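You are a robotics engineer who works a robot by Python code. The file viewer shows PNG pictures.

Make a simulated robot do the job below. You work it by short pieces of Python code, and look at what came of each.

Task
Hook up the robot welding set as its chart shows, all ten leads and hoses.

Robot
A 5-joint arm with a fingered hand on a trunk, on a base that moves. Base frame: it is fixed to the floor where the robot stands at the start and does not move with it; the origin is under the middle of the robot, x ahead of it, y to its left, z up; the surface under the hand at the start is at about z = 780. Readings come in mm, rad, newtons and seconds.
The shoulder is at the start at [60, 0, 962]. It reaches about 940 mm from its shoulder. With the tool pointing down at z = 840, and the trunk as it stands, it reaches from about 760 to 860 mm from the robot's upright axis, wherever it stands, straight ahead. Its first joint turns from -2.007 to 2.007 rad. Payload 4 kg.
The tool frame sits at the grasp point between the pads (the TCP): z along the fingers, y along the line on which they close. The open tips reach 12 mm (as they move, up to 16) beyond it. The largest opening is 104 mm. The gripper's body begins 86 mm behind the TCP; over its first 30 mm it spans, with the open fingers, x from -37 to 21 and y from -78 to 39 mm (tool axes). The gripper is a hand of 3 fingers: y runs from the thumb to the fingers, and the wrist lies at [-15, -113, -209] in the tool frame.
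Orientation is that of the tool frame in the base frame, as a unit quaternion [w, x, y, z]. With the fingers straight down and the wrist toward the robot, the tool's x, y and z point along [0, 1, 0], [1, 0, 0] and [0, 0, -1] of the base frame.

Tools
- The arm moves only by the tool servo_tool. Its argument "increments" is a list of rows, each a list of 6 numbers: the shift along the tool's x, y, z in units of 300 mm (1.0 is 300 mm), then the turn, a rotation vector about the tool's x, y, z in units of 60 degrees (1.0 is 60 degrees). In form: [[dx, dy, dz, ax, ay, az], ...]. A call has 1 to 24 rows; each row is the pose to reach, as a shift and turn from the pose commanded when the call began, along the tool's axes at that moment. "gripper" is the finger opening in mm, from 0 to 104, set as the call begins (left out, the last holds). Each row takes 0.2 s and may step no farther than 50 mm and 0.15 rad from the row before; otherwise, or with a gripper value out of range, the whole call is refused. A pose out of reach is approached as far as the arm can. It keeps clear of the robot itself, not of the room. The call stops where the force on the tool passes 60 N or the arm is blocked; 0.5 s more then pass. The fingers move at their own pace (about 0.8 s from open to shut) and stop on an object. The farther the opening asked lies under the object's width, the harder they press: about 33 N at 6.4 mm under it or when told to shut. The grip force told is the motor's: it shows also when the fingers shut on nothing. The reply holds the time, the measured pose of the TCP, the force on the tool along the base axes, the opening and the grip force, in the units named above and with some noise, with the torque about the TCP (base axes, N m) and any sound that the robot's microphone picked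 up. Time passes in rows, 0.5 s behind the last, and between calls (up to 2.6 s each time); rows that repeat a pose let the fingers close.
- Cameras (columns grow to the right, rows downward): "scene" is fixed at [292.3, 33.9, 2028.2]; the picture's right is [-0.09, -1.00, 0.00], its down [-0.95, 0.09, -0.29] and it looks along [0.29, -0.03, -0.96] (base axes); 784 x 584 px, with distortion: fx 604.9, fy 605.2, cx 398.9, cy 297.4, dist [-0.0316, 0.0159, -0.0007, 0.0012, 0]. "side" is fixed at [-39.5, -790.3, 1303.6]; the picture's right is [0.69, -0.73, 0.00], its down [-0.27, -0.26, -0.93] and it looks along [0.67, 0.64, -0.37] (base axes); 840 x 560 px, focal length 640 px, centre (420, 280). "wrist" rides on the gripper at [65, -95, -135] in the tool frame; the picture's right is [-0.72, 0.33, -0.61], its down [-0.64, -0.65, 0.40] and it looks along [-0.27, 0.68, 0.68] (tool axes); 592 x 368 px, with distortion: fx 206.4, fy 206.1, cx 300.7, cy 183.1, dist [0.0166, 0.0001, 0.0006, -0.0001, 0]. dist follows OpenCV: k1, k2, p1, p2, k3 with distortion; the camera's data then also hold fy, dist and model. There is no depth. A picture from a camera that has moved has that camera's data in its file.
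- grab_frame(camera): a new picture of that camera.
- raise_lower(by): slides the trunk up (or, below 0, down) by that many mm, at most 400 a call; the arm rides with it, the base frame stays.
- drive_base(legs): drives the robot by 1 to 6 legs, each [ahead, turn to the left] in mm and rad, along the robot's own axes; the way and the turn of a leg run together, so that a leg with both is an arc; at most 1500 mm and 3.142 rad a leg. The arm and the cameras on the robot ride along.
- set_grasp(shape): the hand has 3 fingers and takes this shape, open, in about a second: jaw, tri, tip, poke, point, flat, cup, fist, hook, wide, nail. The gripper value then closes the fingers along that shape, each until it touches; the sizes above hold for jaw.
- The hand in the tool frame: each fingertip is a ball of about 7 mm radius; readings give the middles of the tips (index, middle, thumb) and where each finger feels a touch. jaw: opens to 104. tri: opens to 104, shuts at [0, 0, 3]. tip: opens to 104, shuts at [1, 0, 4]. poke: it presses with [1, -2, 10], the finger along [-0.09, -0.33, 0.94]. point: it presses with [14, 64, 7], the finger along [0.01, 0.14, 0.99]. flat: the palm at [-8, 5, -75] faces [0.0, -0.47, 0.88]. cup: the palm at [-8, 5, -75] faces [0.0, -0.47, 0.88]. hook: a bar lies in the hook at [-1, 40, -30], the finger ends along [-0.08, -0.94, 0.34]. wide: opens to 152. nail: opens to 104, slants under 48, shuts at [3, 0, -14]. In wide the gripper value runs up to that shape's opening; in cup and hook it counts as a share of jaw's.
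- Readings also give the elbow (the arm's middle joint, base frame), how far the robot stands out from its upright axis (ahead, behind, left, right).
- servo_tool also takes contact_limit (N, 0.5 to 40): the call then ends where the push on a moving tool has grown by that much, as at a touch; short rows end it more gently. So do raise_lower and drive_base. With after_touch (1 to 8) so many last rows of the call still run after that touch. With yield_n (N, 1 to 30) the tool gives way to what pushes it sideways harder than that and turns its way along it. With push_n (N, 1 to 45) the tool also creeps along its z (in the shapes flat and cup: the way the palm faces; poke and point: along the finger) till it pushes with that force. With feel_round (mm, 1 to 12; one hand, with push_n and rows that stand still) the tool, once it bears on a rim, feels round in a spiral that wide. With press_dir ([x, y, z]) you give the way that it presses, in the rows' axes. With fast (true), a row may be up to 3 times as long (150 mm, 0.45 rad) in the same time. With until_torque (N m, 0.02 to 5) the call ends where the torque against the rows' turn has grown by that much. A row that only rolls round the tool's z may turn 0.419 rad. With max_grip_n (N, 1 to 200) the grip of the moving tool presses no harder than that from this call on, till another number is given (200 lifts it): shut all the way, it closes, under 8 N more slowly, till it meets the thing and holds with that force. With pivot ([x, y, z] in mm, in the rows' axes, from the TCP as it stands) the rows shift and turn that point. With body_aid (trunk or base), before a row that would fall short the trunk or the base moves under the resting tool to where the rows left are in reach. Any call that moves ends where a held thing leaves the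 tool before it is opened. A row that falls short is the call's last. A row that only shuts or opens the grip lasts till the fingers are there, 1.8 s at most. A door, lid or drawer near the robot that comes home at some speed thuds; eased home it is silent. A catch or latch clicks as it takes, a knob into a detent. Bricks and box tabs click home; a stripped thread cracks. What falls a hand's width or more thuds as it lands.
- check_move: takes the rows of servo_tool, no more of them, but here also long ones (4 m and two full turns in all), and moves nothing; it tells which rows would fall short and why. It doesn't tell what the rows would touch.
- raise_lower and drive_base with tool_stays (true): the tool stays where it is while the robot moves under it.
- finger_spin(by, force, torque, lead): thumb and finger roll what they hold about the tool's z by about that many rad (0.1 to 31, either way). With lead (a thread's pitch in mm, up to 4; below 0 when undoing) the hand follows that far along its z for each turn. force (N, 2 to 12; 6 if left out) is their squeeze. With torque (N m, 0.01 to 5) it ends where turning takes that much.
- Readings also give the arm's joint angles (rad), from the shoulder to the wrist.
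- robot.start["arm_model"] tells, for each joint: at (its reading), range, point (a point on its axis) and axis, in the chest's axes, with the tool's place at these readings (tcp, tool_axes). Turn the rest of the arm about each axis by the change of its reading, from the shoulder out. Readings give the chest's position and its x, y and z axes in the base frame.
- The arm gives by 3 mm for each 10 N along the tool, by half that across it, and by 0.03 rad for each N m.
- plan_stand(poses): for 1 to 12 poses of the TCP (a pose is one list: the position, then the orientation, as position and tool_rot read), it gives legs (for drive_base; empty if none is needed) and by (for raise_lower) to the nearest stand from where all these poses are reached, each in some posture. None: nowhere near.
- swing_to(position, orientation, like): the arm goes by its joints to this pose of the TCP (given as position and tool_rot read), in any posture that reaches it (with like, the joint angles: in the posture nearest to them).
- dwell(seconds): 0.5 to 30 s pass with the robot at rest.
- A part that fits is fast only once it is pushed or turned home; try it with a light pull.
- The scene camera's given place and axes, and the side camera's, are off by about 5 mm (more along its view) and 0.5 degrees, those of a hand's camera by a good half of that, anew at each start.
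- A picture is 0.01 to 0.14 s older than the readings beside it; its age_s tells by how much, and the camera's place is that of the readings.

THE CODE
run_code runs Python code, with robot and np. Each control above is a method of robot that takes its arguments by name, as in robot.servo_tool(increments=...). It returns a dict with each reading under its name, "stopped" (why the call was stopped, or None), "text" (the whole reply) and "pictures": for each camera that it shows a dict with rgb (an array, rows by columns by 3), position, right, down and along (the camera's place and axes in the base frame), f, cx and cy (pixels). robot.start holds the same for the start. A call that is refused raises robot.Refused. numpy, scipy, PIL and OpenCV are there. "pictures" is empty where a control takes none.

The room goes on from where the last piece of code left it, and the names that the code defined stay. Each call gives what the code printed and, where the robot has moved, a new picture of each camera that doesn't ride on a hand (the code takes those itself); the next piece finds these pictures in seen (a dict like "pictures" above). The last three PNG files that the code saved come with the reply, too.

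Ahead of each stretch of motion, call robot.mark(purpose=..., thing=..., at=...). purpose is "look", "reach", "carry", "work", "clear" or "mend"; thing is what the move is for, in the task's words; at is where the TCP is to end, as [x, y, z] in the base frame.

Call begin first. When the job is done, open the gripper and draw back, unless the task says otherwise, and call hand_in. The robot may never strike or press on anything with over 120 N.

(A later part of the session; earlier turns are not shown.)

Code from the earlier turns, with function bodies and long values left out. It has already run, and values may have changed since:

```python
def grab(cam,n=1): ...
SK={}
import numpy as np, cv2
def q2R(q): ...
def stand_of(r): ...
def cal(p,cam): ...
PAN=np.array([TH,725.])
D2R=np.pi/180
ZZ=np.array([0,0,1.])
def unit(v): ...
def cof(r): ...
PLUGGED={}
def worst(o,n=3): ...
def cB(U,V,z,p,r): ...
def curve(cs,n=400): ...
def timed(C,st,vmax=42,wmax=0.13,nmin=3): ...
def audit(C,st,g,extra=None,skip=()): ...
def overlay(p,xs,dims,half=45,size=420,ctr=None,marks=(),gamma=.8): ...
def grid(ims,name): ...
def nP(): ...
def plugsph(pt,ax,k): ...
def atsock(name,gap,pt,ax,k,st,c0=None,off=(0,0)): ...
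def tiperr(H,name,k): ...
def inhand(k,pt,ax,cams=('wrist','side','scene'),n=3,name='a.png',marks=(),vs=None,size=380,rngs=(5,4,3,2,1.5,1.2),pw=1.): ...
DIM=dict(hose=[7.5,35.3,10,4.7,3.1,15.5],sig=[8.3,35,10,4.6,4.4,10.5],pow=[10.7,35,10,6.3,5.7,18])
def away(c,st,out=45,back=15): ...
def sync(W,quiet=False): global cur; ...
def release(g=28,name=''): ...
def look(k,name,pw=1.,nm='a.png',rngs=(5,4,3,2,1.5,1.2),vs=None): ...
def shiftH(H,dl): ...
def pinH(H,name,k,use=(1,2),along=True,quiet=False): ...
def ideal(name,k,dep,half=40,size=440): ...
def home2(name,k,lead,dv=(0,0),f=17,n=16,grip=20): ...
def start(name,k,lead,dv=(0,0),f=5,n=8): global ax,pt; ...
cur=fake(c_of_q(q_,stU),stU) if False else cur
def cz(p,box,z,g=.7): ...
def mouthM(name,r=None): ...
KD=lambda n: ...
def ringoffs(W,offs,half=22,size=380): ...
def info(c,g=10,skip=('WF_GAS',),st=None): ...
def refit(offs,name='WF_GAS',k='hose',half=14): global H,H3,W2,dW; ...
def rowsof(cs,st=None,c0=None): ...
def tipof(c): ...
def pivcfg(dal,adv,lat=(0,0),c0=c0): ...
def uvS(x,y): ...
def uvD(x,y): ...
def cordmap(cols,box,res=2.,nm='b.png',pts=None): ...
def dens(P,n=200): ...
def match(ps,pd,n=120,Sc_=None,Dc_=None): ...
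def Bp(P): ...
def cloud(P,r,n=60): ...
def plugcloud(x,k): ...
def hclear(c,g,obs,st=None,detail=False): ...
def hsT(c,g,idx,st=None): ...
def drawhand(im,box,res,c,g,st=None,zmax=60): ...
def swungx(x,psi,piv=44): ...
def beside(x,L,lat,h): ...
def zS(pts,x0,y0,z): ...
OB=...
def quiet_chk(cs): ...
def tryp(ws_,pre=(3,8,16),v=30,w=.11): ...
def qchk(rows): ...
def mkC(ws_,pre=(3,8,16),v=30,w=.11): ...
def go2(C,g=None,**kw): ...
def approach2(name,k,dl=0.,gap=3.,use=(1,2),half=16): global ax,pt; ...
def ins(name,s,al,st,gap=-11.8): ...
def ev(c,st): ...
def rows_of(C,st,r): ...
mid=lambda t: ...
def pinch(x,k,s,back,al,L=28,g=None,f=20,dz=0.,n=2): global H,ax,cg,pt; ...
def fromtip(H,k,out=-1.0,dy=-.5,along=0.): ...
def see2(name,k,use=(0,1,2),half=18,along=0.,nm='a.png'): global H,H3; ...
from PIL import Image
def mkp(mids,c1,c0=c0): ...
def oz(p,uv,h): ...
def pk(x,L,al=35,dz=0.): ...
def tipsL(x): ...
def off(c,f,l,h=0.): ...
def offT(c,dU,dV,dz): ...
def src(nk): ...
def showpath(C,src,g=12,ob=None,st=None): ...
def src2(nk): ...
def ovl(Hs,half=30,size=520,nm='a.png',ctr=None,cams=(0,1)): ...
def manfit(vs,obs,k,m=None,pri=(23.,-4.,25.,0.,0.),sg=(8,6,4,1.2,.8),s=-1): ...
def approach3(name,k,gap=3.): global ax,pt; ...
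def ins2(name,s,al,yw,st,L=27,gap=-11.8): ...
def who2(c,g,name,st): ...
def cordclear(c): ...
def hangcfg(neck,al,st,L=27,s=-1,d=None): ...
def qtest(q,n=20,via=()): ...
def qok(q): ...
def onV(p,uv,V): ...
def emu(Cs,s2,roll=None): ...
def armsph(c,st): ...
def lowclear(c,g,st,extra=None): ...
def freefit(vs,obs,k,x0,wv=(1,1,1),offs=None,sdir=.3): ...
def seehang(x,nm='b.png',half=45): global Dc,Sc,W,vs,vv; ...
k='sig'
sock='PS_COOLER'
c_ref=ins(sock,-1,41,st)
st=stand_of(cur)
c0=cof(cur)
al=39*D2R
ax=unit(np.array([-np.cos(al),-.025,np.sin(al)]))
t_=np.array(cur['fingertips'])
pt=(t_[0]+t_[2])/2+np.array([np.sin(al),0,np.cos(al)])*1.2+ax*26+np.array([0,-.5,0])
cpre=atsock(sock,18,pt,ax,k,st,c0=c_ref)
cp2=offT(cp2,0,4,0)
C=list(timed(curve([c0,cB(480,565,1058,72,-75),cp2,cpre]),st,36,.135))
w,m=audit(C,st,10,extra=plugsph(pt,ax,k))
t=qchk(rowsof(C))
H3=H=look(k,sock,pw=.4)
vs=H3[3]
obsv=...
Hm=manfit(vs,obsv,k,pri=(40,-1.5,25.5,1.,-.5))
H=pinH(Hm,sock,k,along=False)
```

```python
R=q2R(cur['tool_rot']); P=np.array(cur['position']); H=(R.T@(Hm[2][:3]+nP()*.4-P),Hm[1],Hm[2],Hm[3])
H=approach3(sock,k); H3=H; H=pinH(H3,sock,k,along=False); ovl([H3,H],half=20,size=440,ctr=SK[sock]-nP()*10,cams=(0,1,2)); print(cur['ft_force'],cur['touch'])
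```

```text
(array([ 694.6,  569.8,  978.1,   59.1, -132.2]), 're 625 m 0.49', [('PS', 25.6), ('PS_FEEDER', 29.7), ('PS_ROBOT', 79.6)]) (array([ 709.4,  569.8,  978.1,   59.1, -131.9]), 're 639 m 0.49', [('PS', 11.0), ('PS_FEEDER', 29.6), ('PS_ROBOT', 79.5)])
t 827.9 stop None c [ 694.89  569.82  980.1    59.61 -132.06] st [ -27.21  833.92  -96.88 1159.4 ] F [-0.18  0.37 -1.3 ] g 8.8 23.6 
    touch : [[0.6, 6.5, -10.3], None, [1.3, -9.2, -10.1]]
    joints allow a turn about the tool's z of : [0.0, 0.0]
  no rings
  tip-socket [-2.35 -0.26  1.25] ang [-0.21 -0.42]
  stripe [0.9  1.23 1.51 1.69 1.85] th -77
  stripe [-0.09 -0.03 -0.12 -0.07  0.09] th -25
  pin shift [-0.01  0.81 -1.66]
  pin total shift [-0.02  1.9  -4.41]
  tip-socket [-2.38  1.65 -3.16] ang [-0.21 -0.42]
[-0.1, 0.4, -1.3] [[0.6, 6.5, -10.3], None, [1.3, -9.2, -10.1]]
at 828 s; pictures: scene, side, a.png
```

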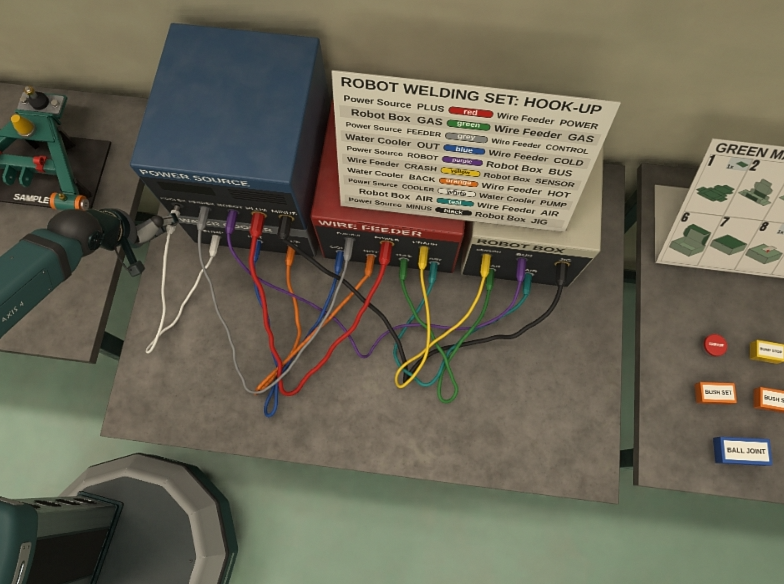

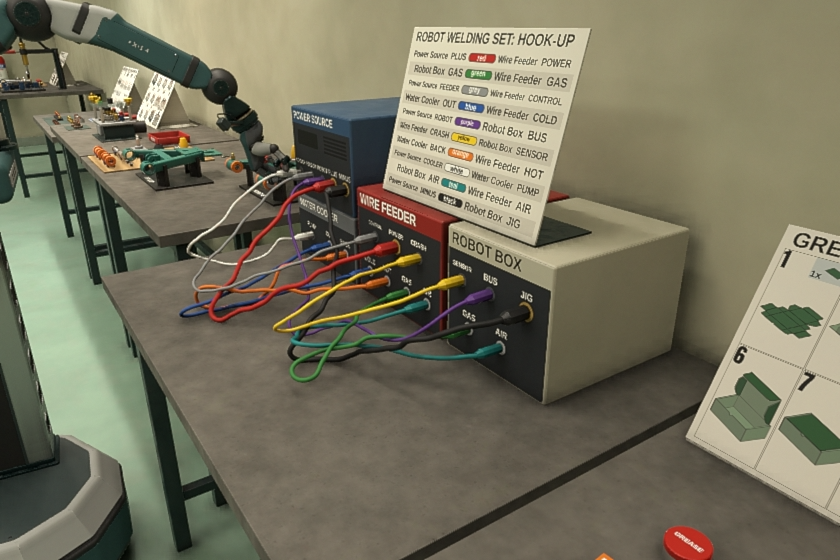

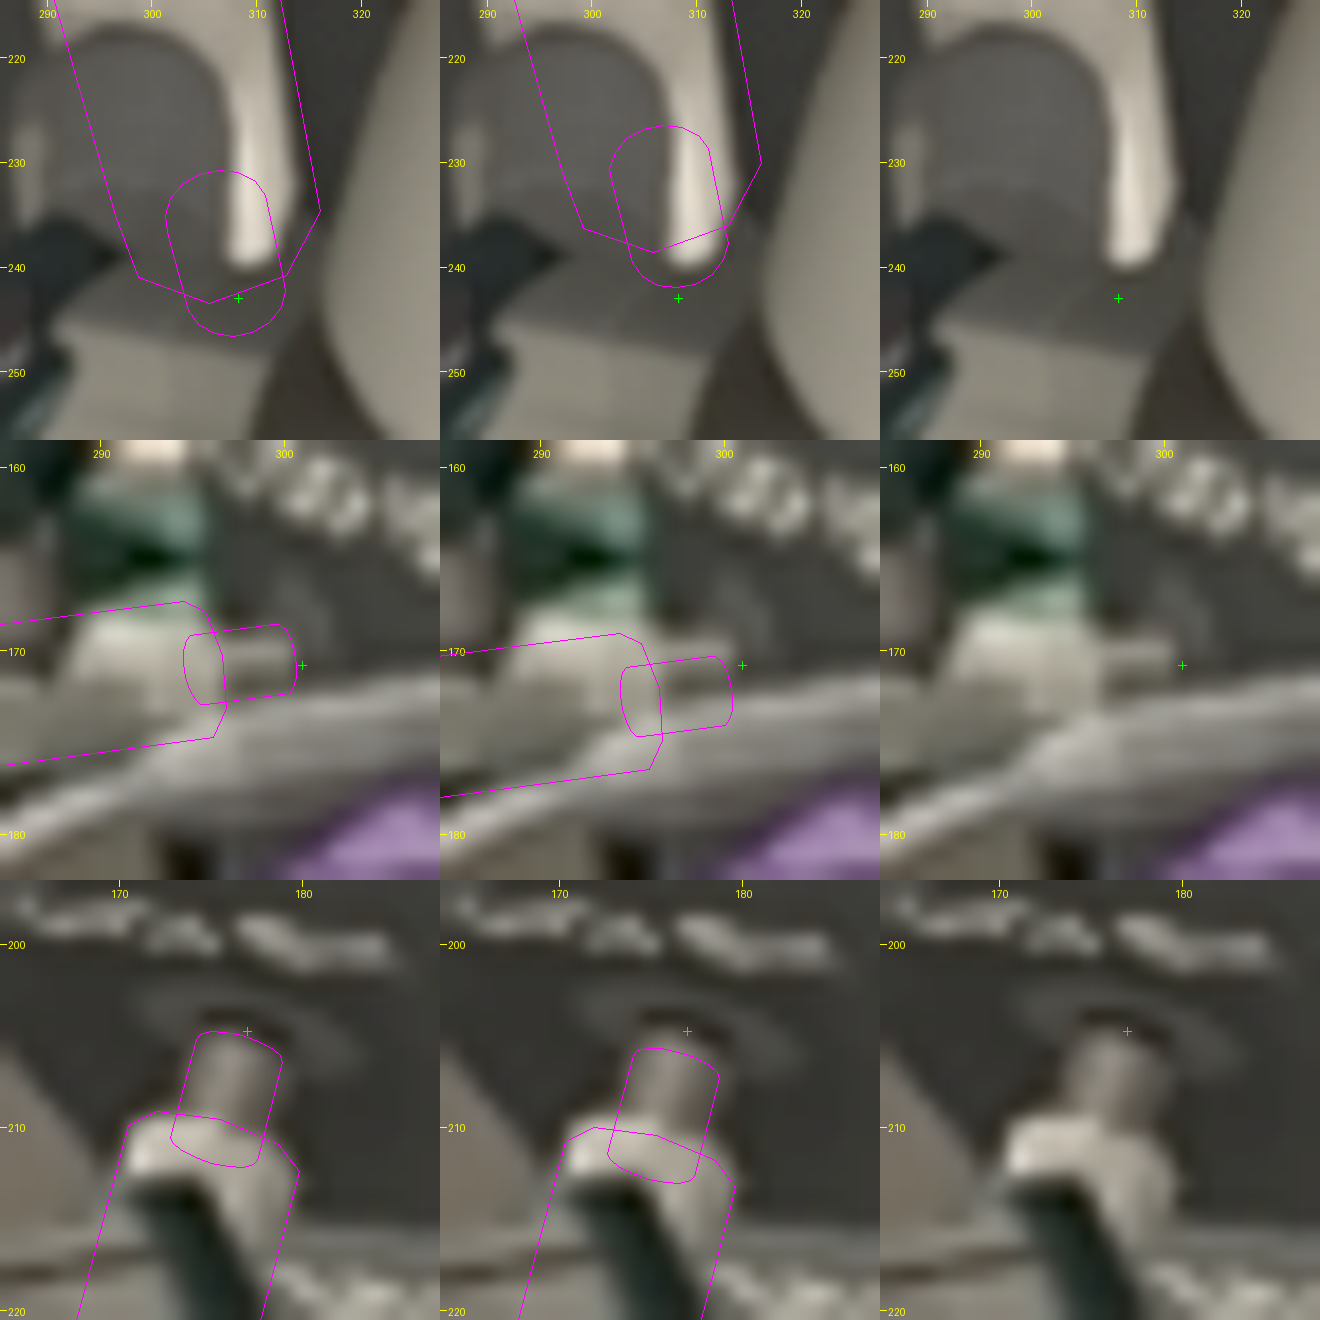

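```python
H=shiftH(H3,-ZZ*1.0+np.cross(ZZ,nP())*.4-nP()*.4)
e=start(sock,k,'white',dv=(0,-.3),f=5,n=8); print(mouthM(sock))
if e[0]>3.0:
    ok=home2(sock,k,'white',dv=(0,0),f=19,n=13,grip=30); print(ok,cur.get('heard'),mouthM(sock)); ideal(sock,k,11.8)
else: ideal(sock,k,e[0])
```

```text
t 829.9 stop None c [ 700.18  570.44  979.3    59.57 -131.9 ] st [ -27.5   833.86  -96.88 1159.4 ] F [-3.17  0.96  0.5 ] g 8.9 23.9 
    touch : [[0.3, 6.8, -9.4], None, [1.4, -9.3, -10.0]]
    joints allow a turn about the tool's z of : [0.0, 0.0]
from [-2.75  0.14  0.25] to [3.6  1.09 1.65] F -3.2
(array([-3.17,  0.96,  0.5 ]), array([-0.  , -0.04, -0.01]))
t 832.9 stop None c [ 711.81  570.58  979.8    59.41 -132.  ] st [ -29.49  834.05  -96.88 1159.9 ] F [-18.68  -2.57  -0.2 ] g 9.8 30.6 
    mean force : [-14.77, 2.0, -0.55]
    touch : [[2.0, 6.0, -9.1], None, [1.9, -9.4, -9.6]]
    joints allow a turn about the tool's z of : [0.0, 0.0]
    heard : snap
depth [13.84  1.3   0.57] [[3.8, 10.7, -13.8], [-9.1, -2.9, -57.5], [4.8, -14.7, -14.9]]
True snap (array([-18.68,  -2.57,  -0.2 ]), array([-0.02,  0.03,  0.07]))
  no rings
at 833 s; pictures: scene, side, a.png
```

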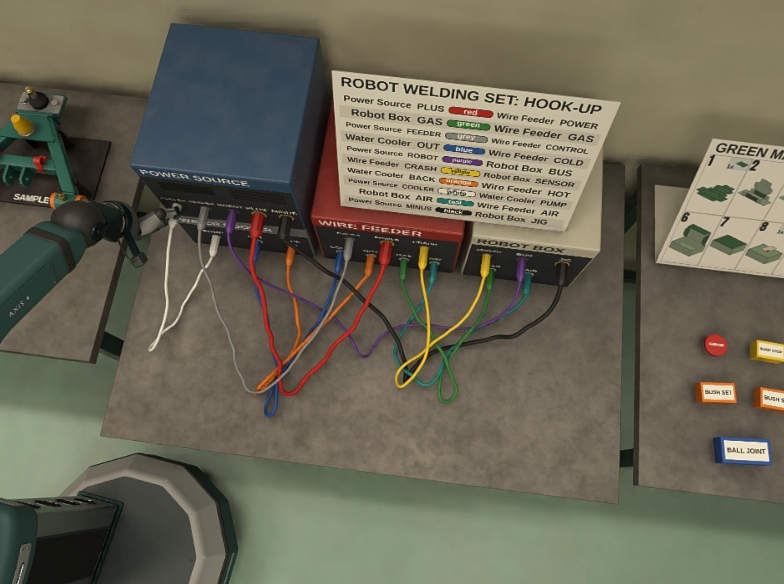

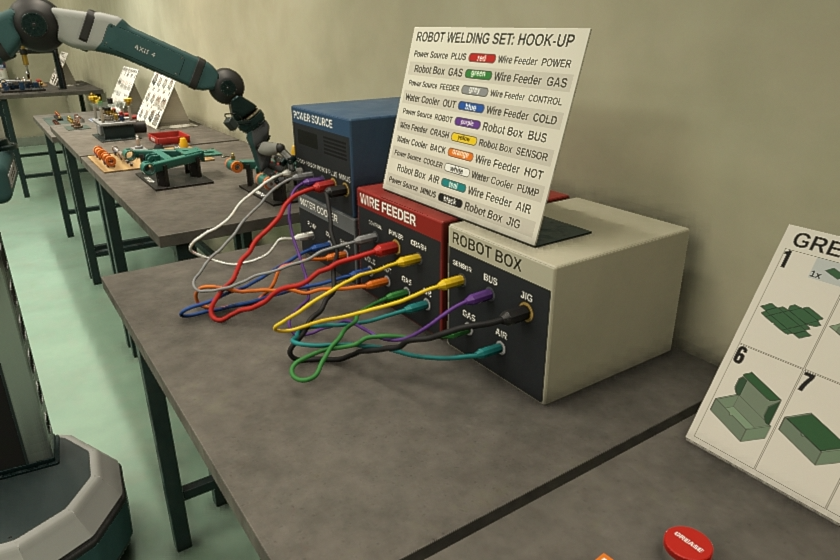

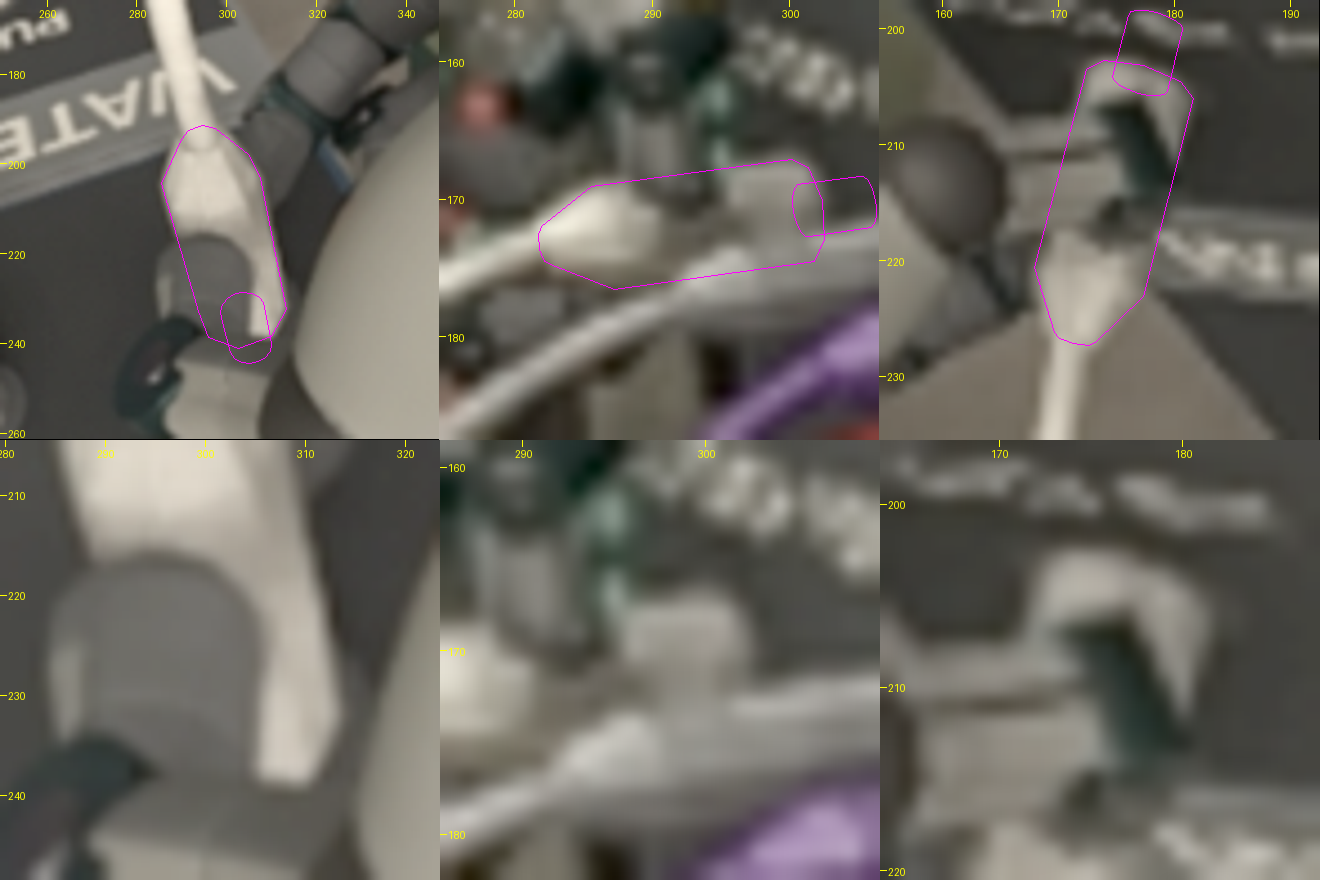

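```python
Dc=grab('side',6); Sc=grab('scene',6); Dcc=cal(Dc,'side'); Scc=cal(Sc,'scene')
ps=[(172,228),(169,250),(165,285),(162,318),(155,342),(151,350),(158,338),(178,315),(195,285),(211,260)]
pd=[(282,173),(262,180),(240,198),(215,226),(196,240),(190,248),(197,257),(235,262),(270,247),(296,238)]
G=np.array(match(ps,pd,Sc_=Scc,Dc_=Dcc)); print(G[::16].round(0)); OB['wht']=cloud(G[:,:3],3.3,120)
st=stand_of(cur); c0=cof(cur)-np.r_[nP()*4,0,0]; cend=cB(400,640,1110,62,-118)
def mk(c0): return list(timed(curve([c0,away(c0,st,25,5),away(c0,st,55,20),cB(560,625,1085,60,-128),cend]),st,40,.14))
C=mk(c0); obs={n:OB[n] for n in ('wht','grey')}
cl=[min(v[0] for v in hclear(c,28,obs).values()) for c in C]; w,m=audit(C,st,28,skip=(sock,)); t=qchk(rowsof(C)); print(len(C),cl,worst(w),m,t)
assert min(cl)>8 and min(w.values())>3 and t.startswith('every')
release(28,'white plug in Power Source COOLER')
st=stand_of(cur); C=mk(cof(cur))
robot.mark(purpose='clear',thing='hand clear of the welding set',at=cend[:3].tolist())
go2(C[:4]); go2(C[4:],g=70)
W=grab('wrist',6); cz(W,(0,0,592,368),3,.7).save('a.png')
```

```text
[[675. 573. 987.   1.]
 [617. 573. 973.   2.]
 [566. 582. 934.   0.]
 [519. 595. 885.   2.]
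 [465. 621. 840.   1.]
 [515. 620. 799.   1.]
 [574. 593. 798.   0.]
 [631. 562. 824.   0.]]
12 [21.7, 39.5, 58.9, 76.7, 97.6, 121.2, 145.3, 170.1, 196.4, 221.0, 236.4, 242.6] [('PS', 18.7), ('PS_FEEDER', 45.4), ('PS_ROBOT', 91.9)] 0.31013597176462165 every row is in reach
t 833.8 stop None c [ 711.9   571.12  979.4    59.18 -131.95] st [ -28.06  833.13  -96.88 1159.8 ] F [-0.23 -0.36 -1.  ] g 28.9 0.2 
    joints allow a turn about the tool's z of : [0.0, 0.0]
t 835.8 stop None c [ 635.21  616.86 1045.7    59.54 -130.72] st [ -28.04  833.03  -96.88 1159.8 ] F [-0.47  0.31  0.  ] g 28.0 0.0 
    joints allow a turn about the tool's z of : [0.0, 0.0]
t 838.2 stop None c [ 400.19  640.21 1109.2    62.25 -117.75] st [ -28.06  833.13  -96.88 1159.8 ] F [0.06 0.22 0.  ] g 70.3 0.1 
    joints allow a turn about the tool's z of : [0.0, 0.0]
at 838 s; pictures: scene, side, a.png
```

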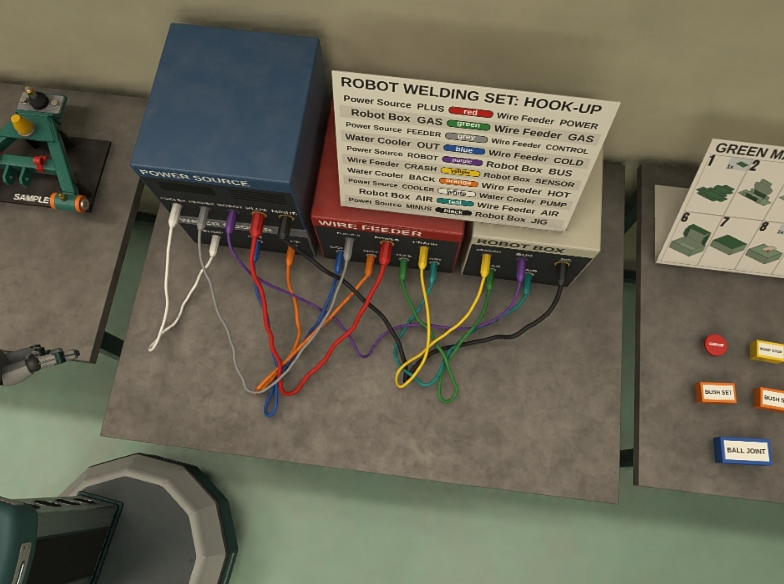

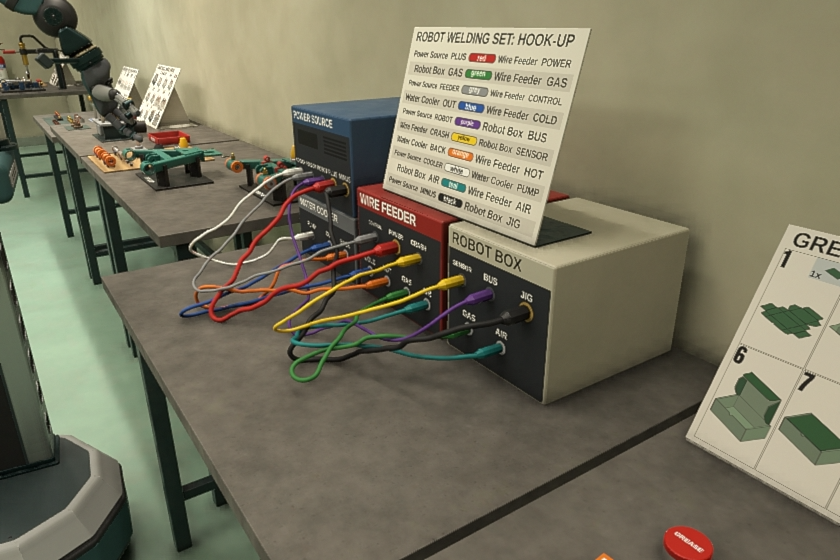

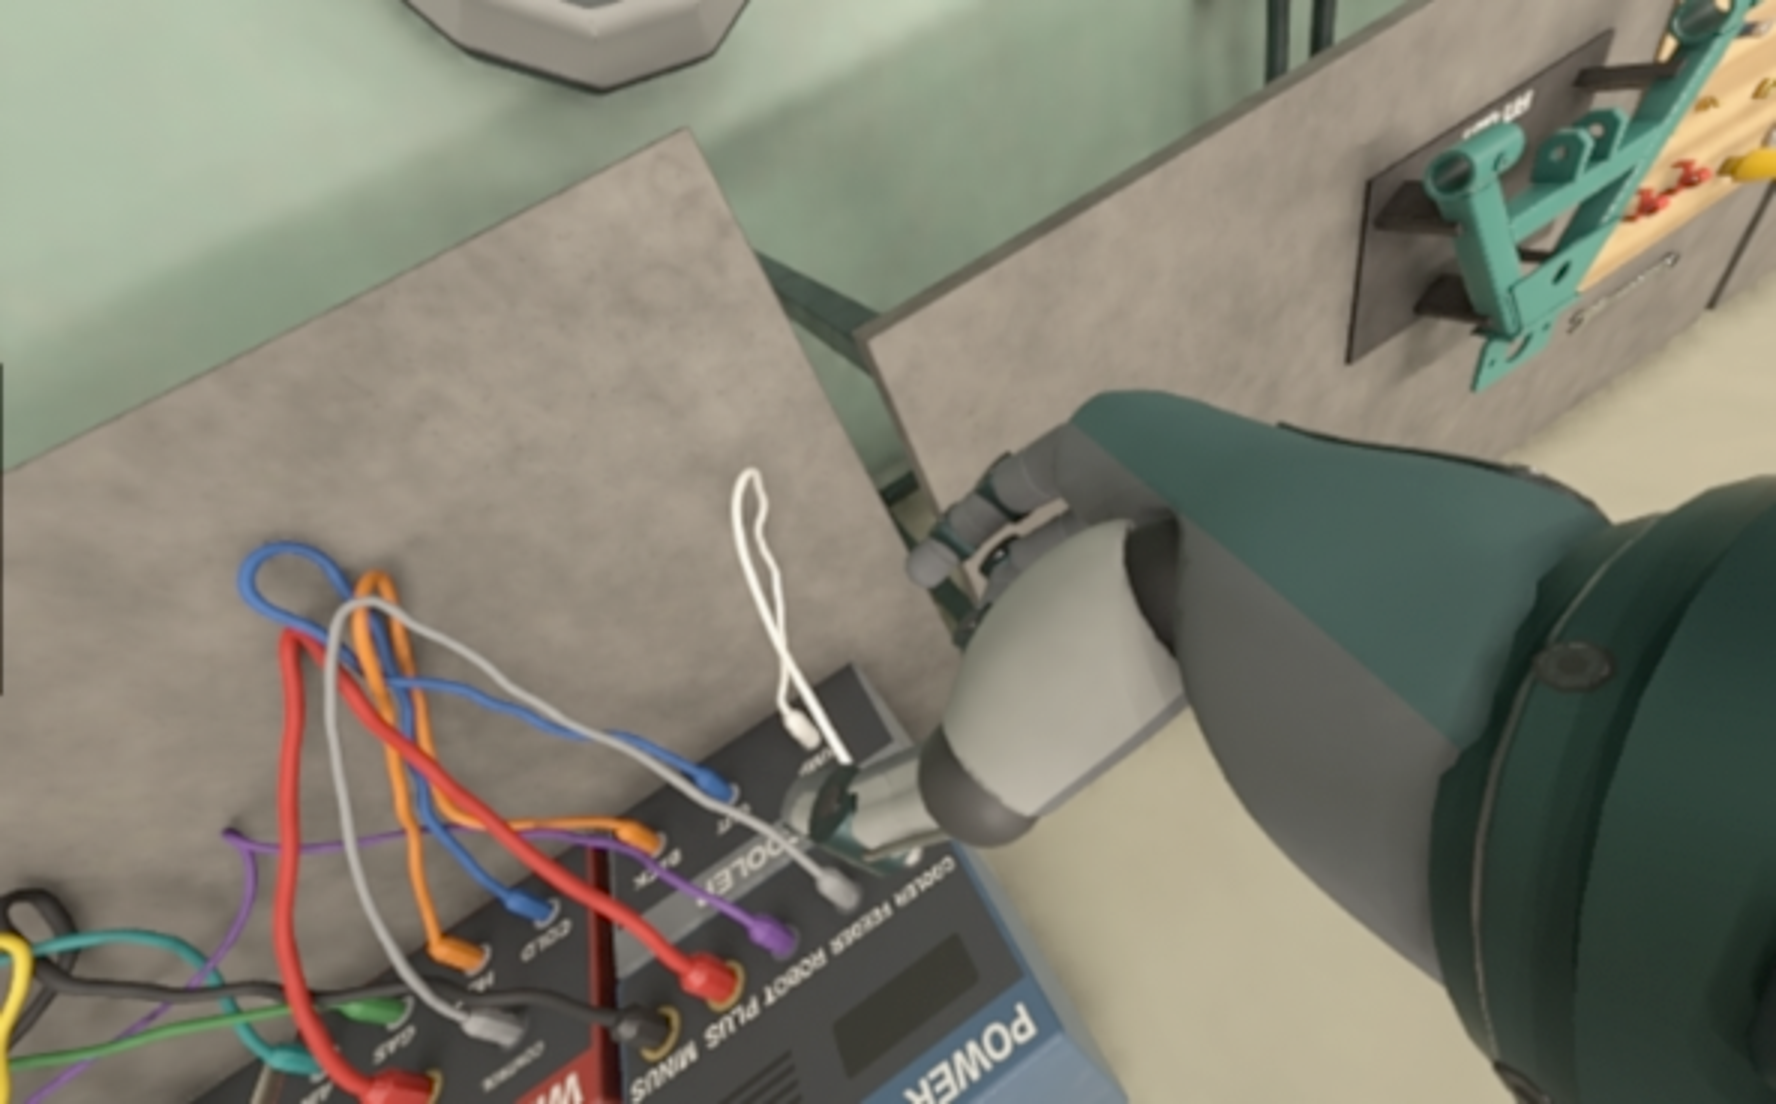

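```python
Dc=grab('side',10); Sc=grab('scene',10); Dcc=cal(Dc,'side'); Scc=cal(Sc,'scene')
kind={'red':'pow','black':'pow','grey':'sig','white':'sig','yellow':'sig','purple':'sig','blue':'hose','orange':'hose','green':'hose','teal':'hose'}
print(len(PLUGGED),PLUGGED)
from PIL import ImageDraw
def tile(p,n):
    x=np.r_[SK[n],PAN[0],0,0]; im=overlay(p,[x],[DIM[kind[PLUGGED[n]]]],half=36,size=300,ctr=SK[n]-nP()*20,gamma=.65); im=im if isinstance(im,Image.Image) else Image.fromarray(im)
    ImageDraw.Draw(im).text((60,282),n+' '+PLUGGED[n],fill=(255,255,255)); return im
ns=sorted(PLUGGED,key=lambda n:PLUGGED[n])
grid([[tile(Scc,n) for n in ns[i:i+5]] for i in range(0,20,5)],'a.png')
grid([[tile(Dcc,n) for n in ns[i:i+5]] for i in range(0,20,5)],'b.png')
s0=robot.start['pictures']
a=np.vstack([np.hstack([np.asarray(s0['scene']['rgb'])[:560],np.clip(Sc['rgb'],0,255)[:560]]),np.hstack([np.asarray(s0['side']['rgb'])[:,56:],np.clip(Dc['rgb'],0,255)[:,56:]])]).astype(np.uint8)
Image.fromarray(a).save('c.png')
```

```text
20 {'RB_AIR': 'teal', 'WF_AIR': 'teal', 'WC_BACK': 'orange', 'WC_OUT': 'blue', 'PS_ROBOT': 'purple', 'RB_BUS': 'purple', 'WF_COLD': 'blue', 'WF_HOT': 'orange', 'RB_JIG': 'black', 'PS_PLUS': 'red', 'PS_MINUS': 'black', 'RB_GAS': 'green', 'WF_GAS': 'green', 'WF_POWER': 'red', 'WC_PUMP': 'white', 'WF_CONTROL': 'grey', 'RB_SENSOR': 'yellow', 'WF_CRASH': 'yellow', 'PS_FEEDER': 'grey', 'PS_COOLER': 'white'}
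at 838 s; pictures: a.png, b.png, c.png
```

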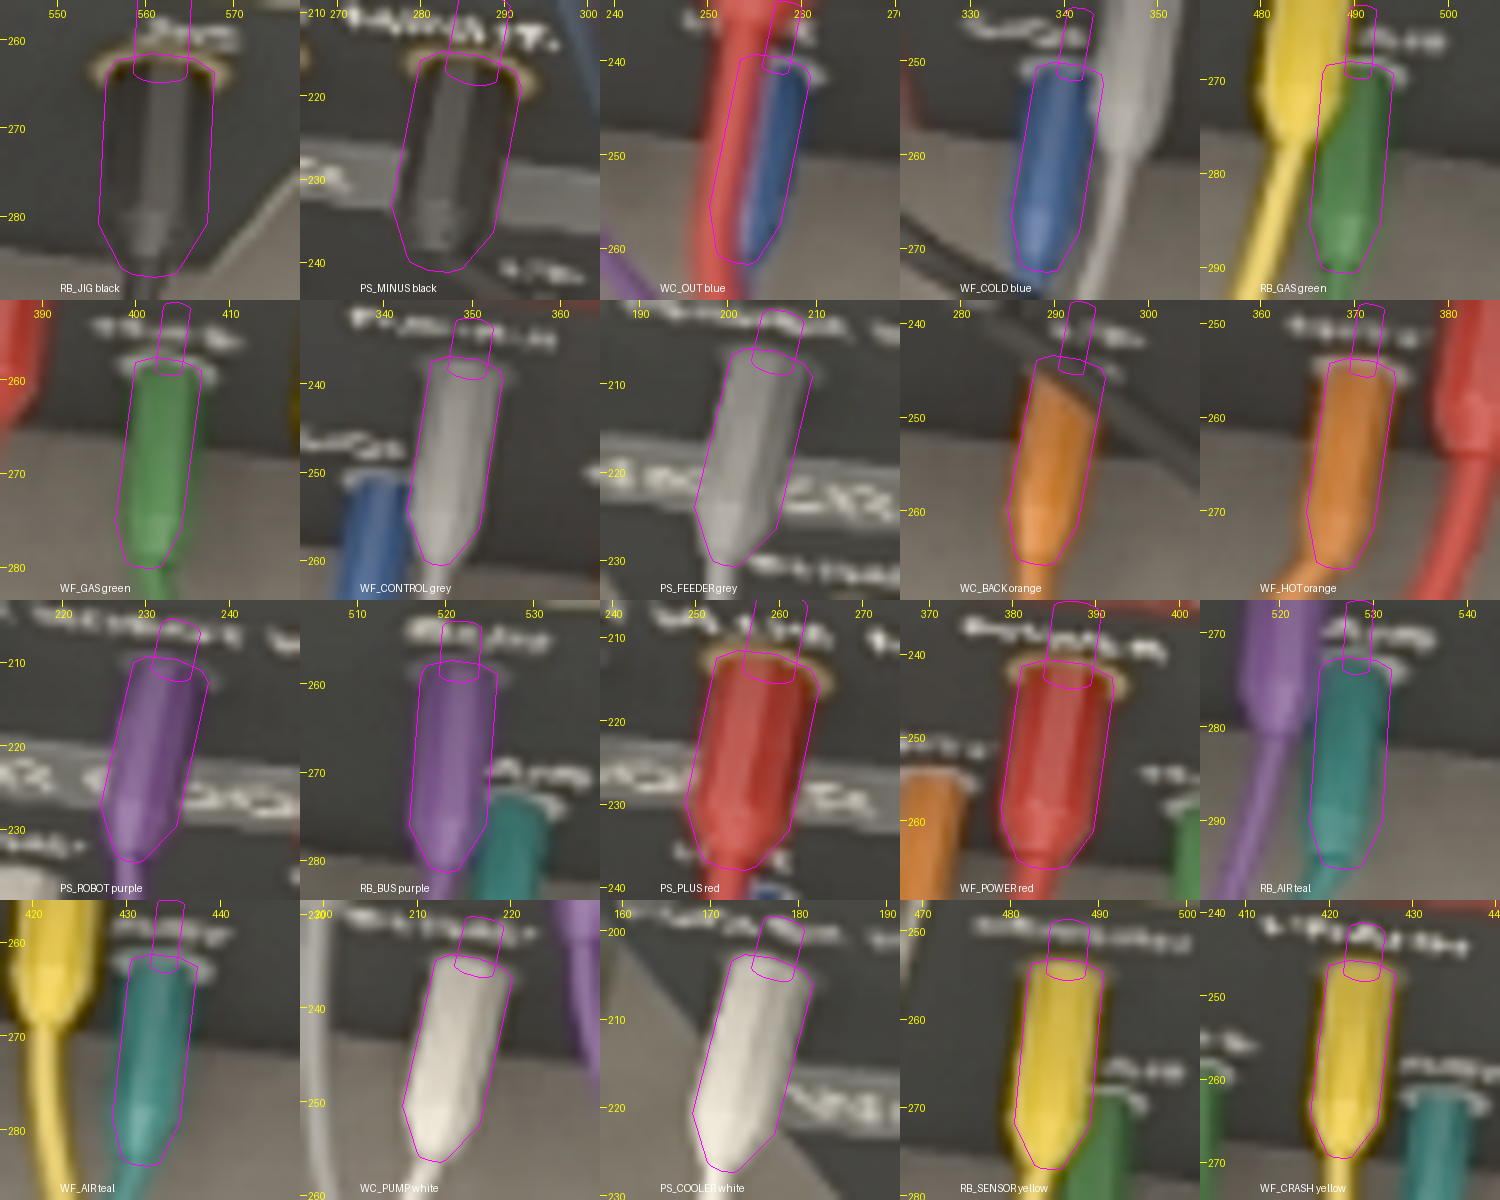

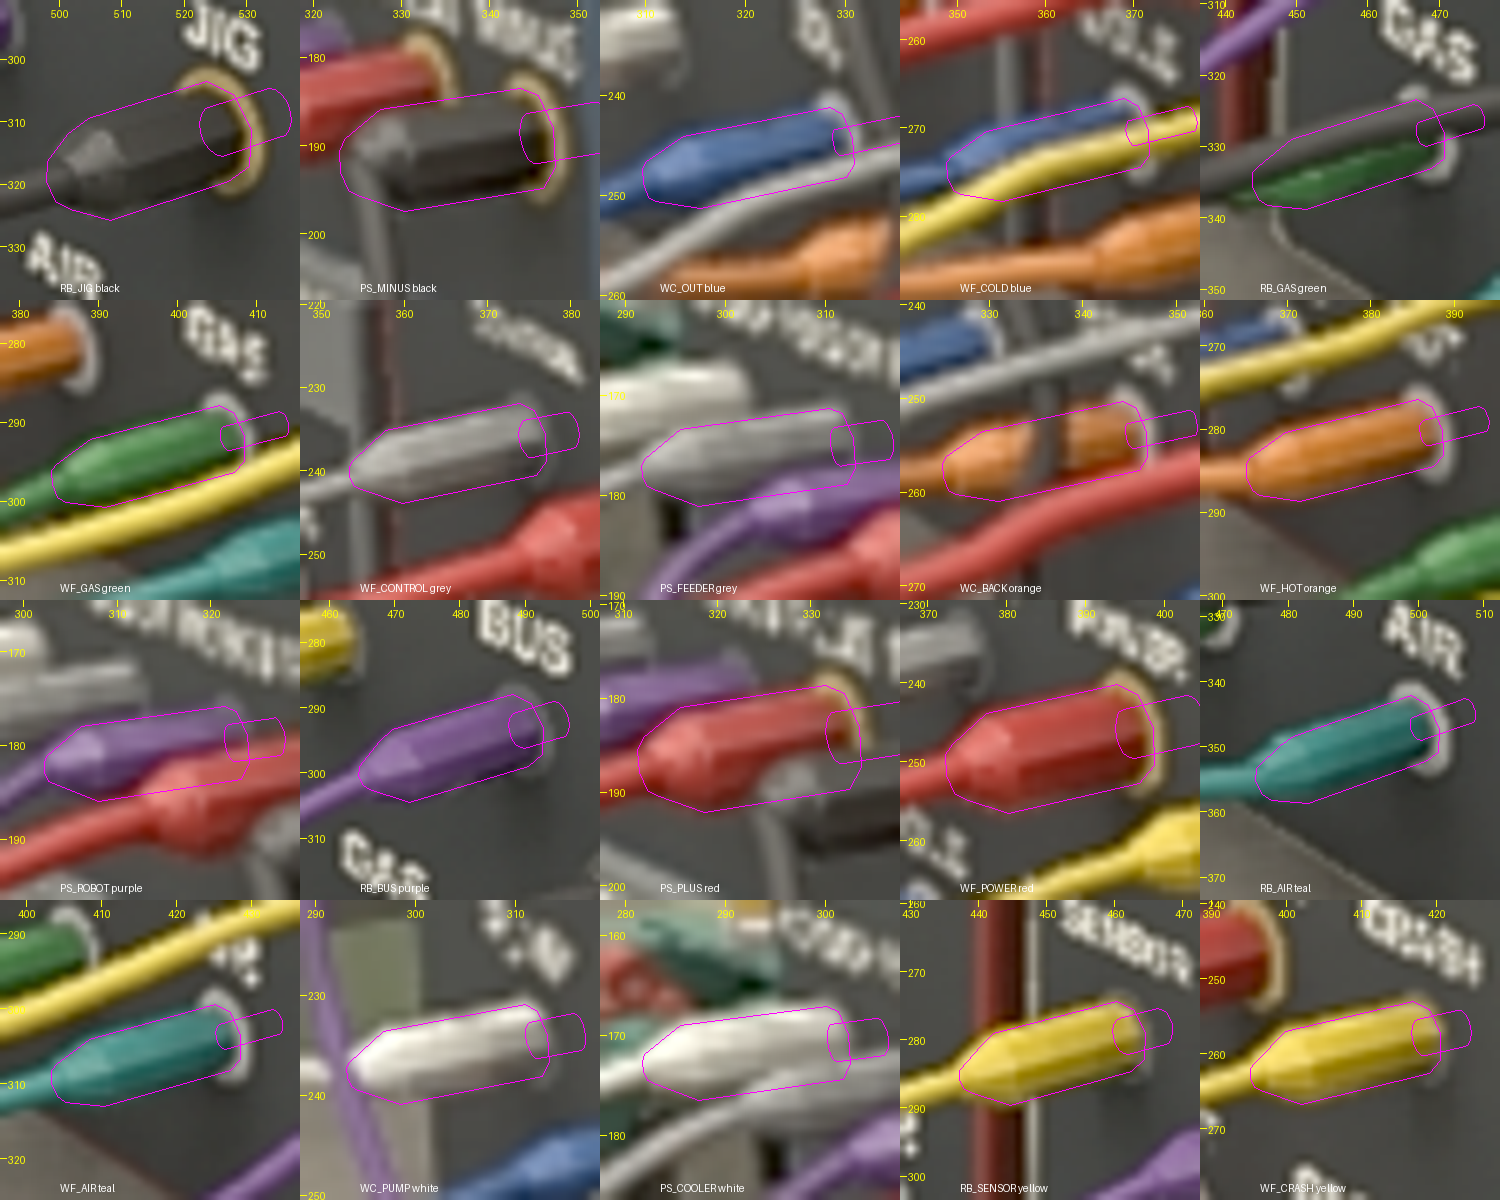

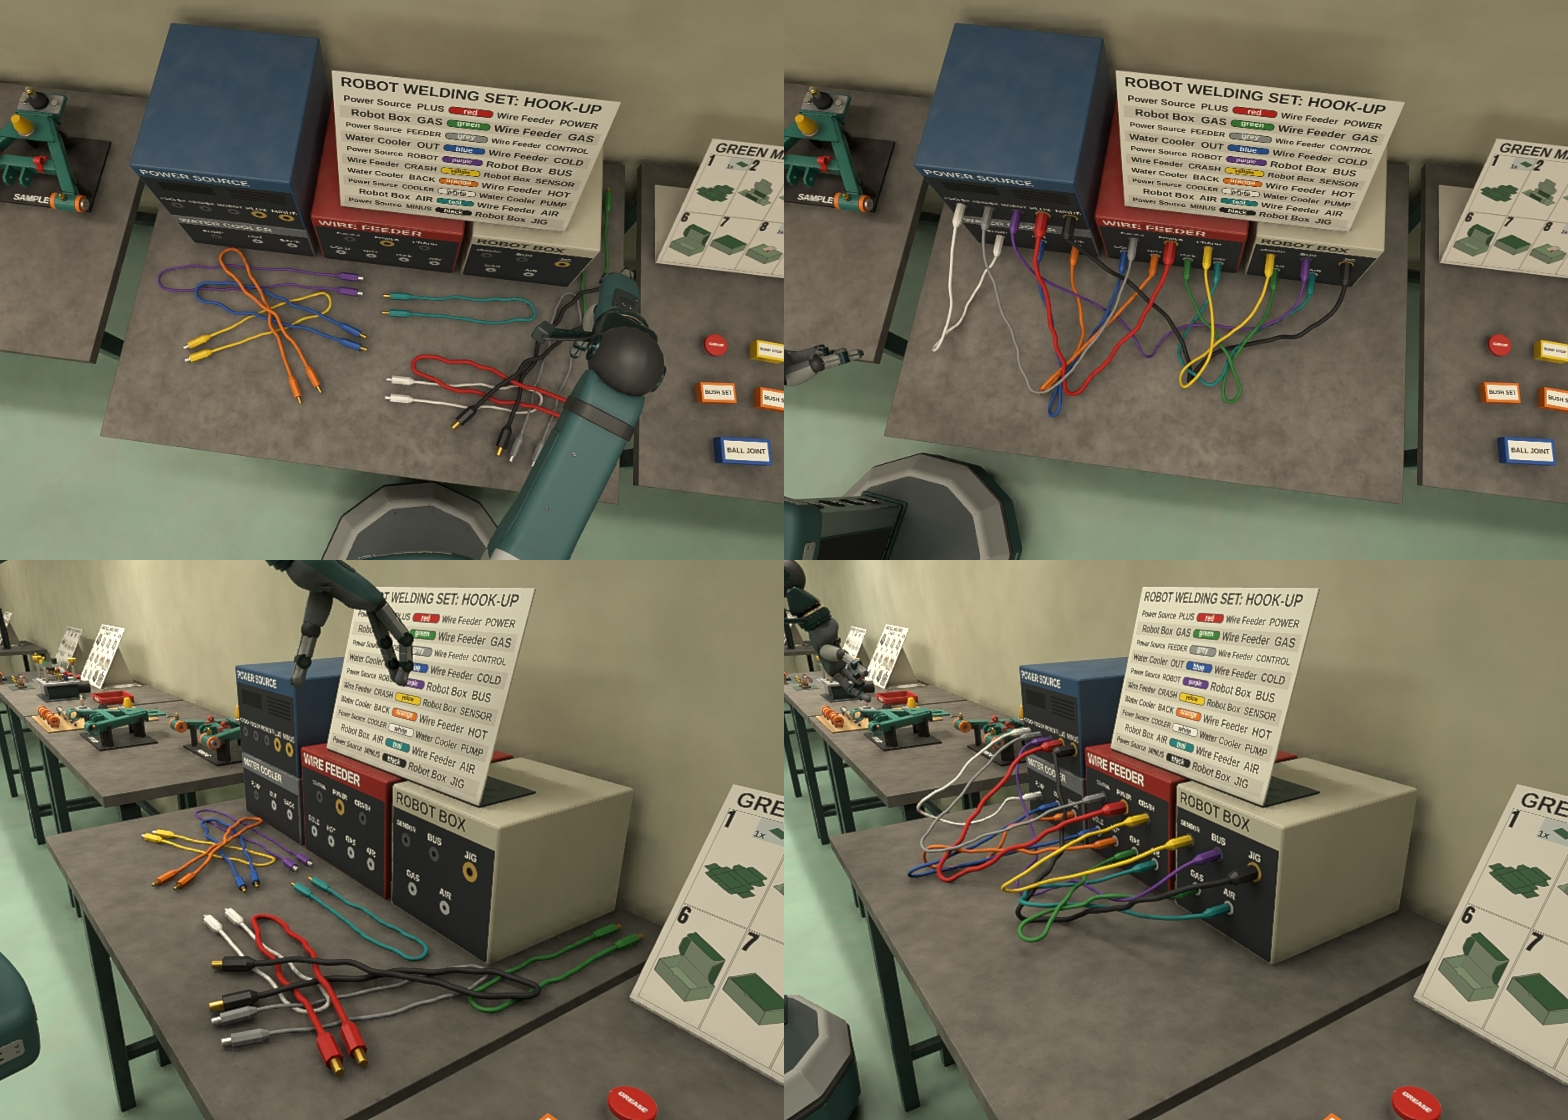

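Request:
hand_in()

```text
Handed in.
```

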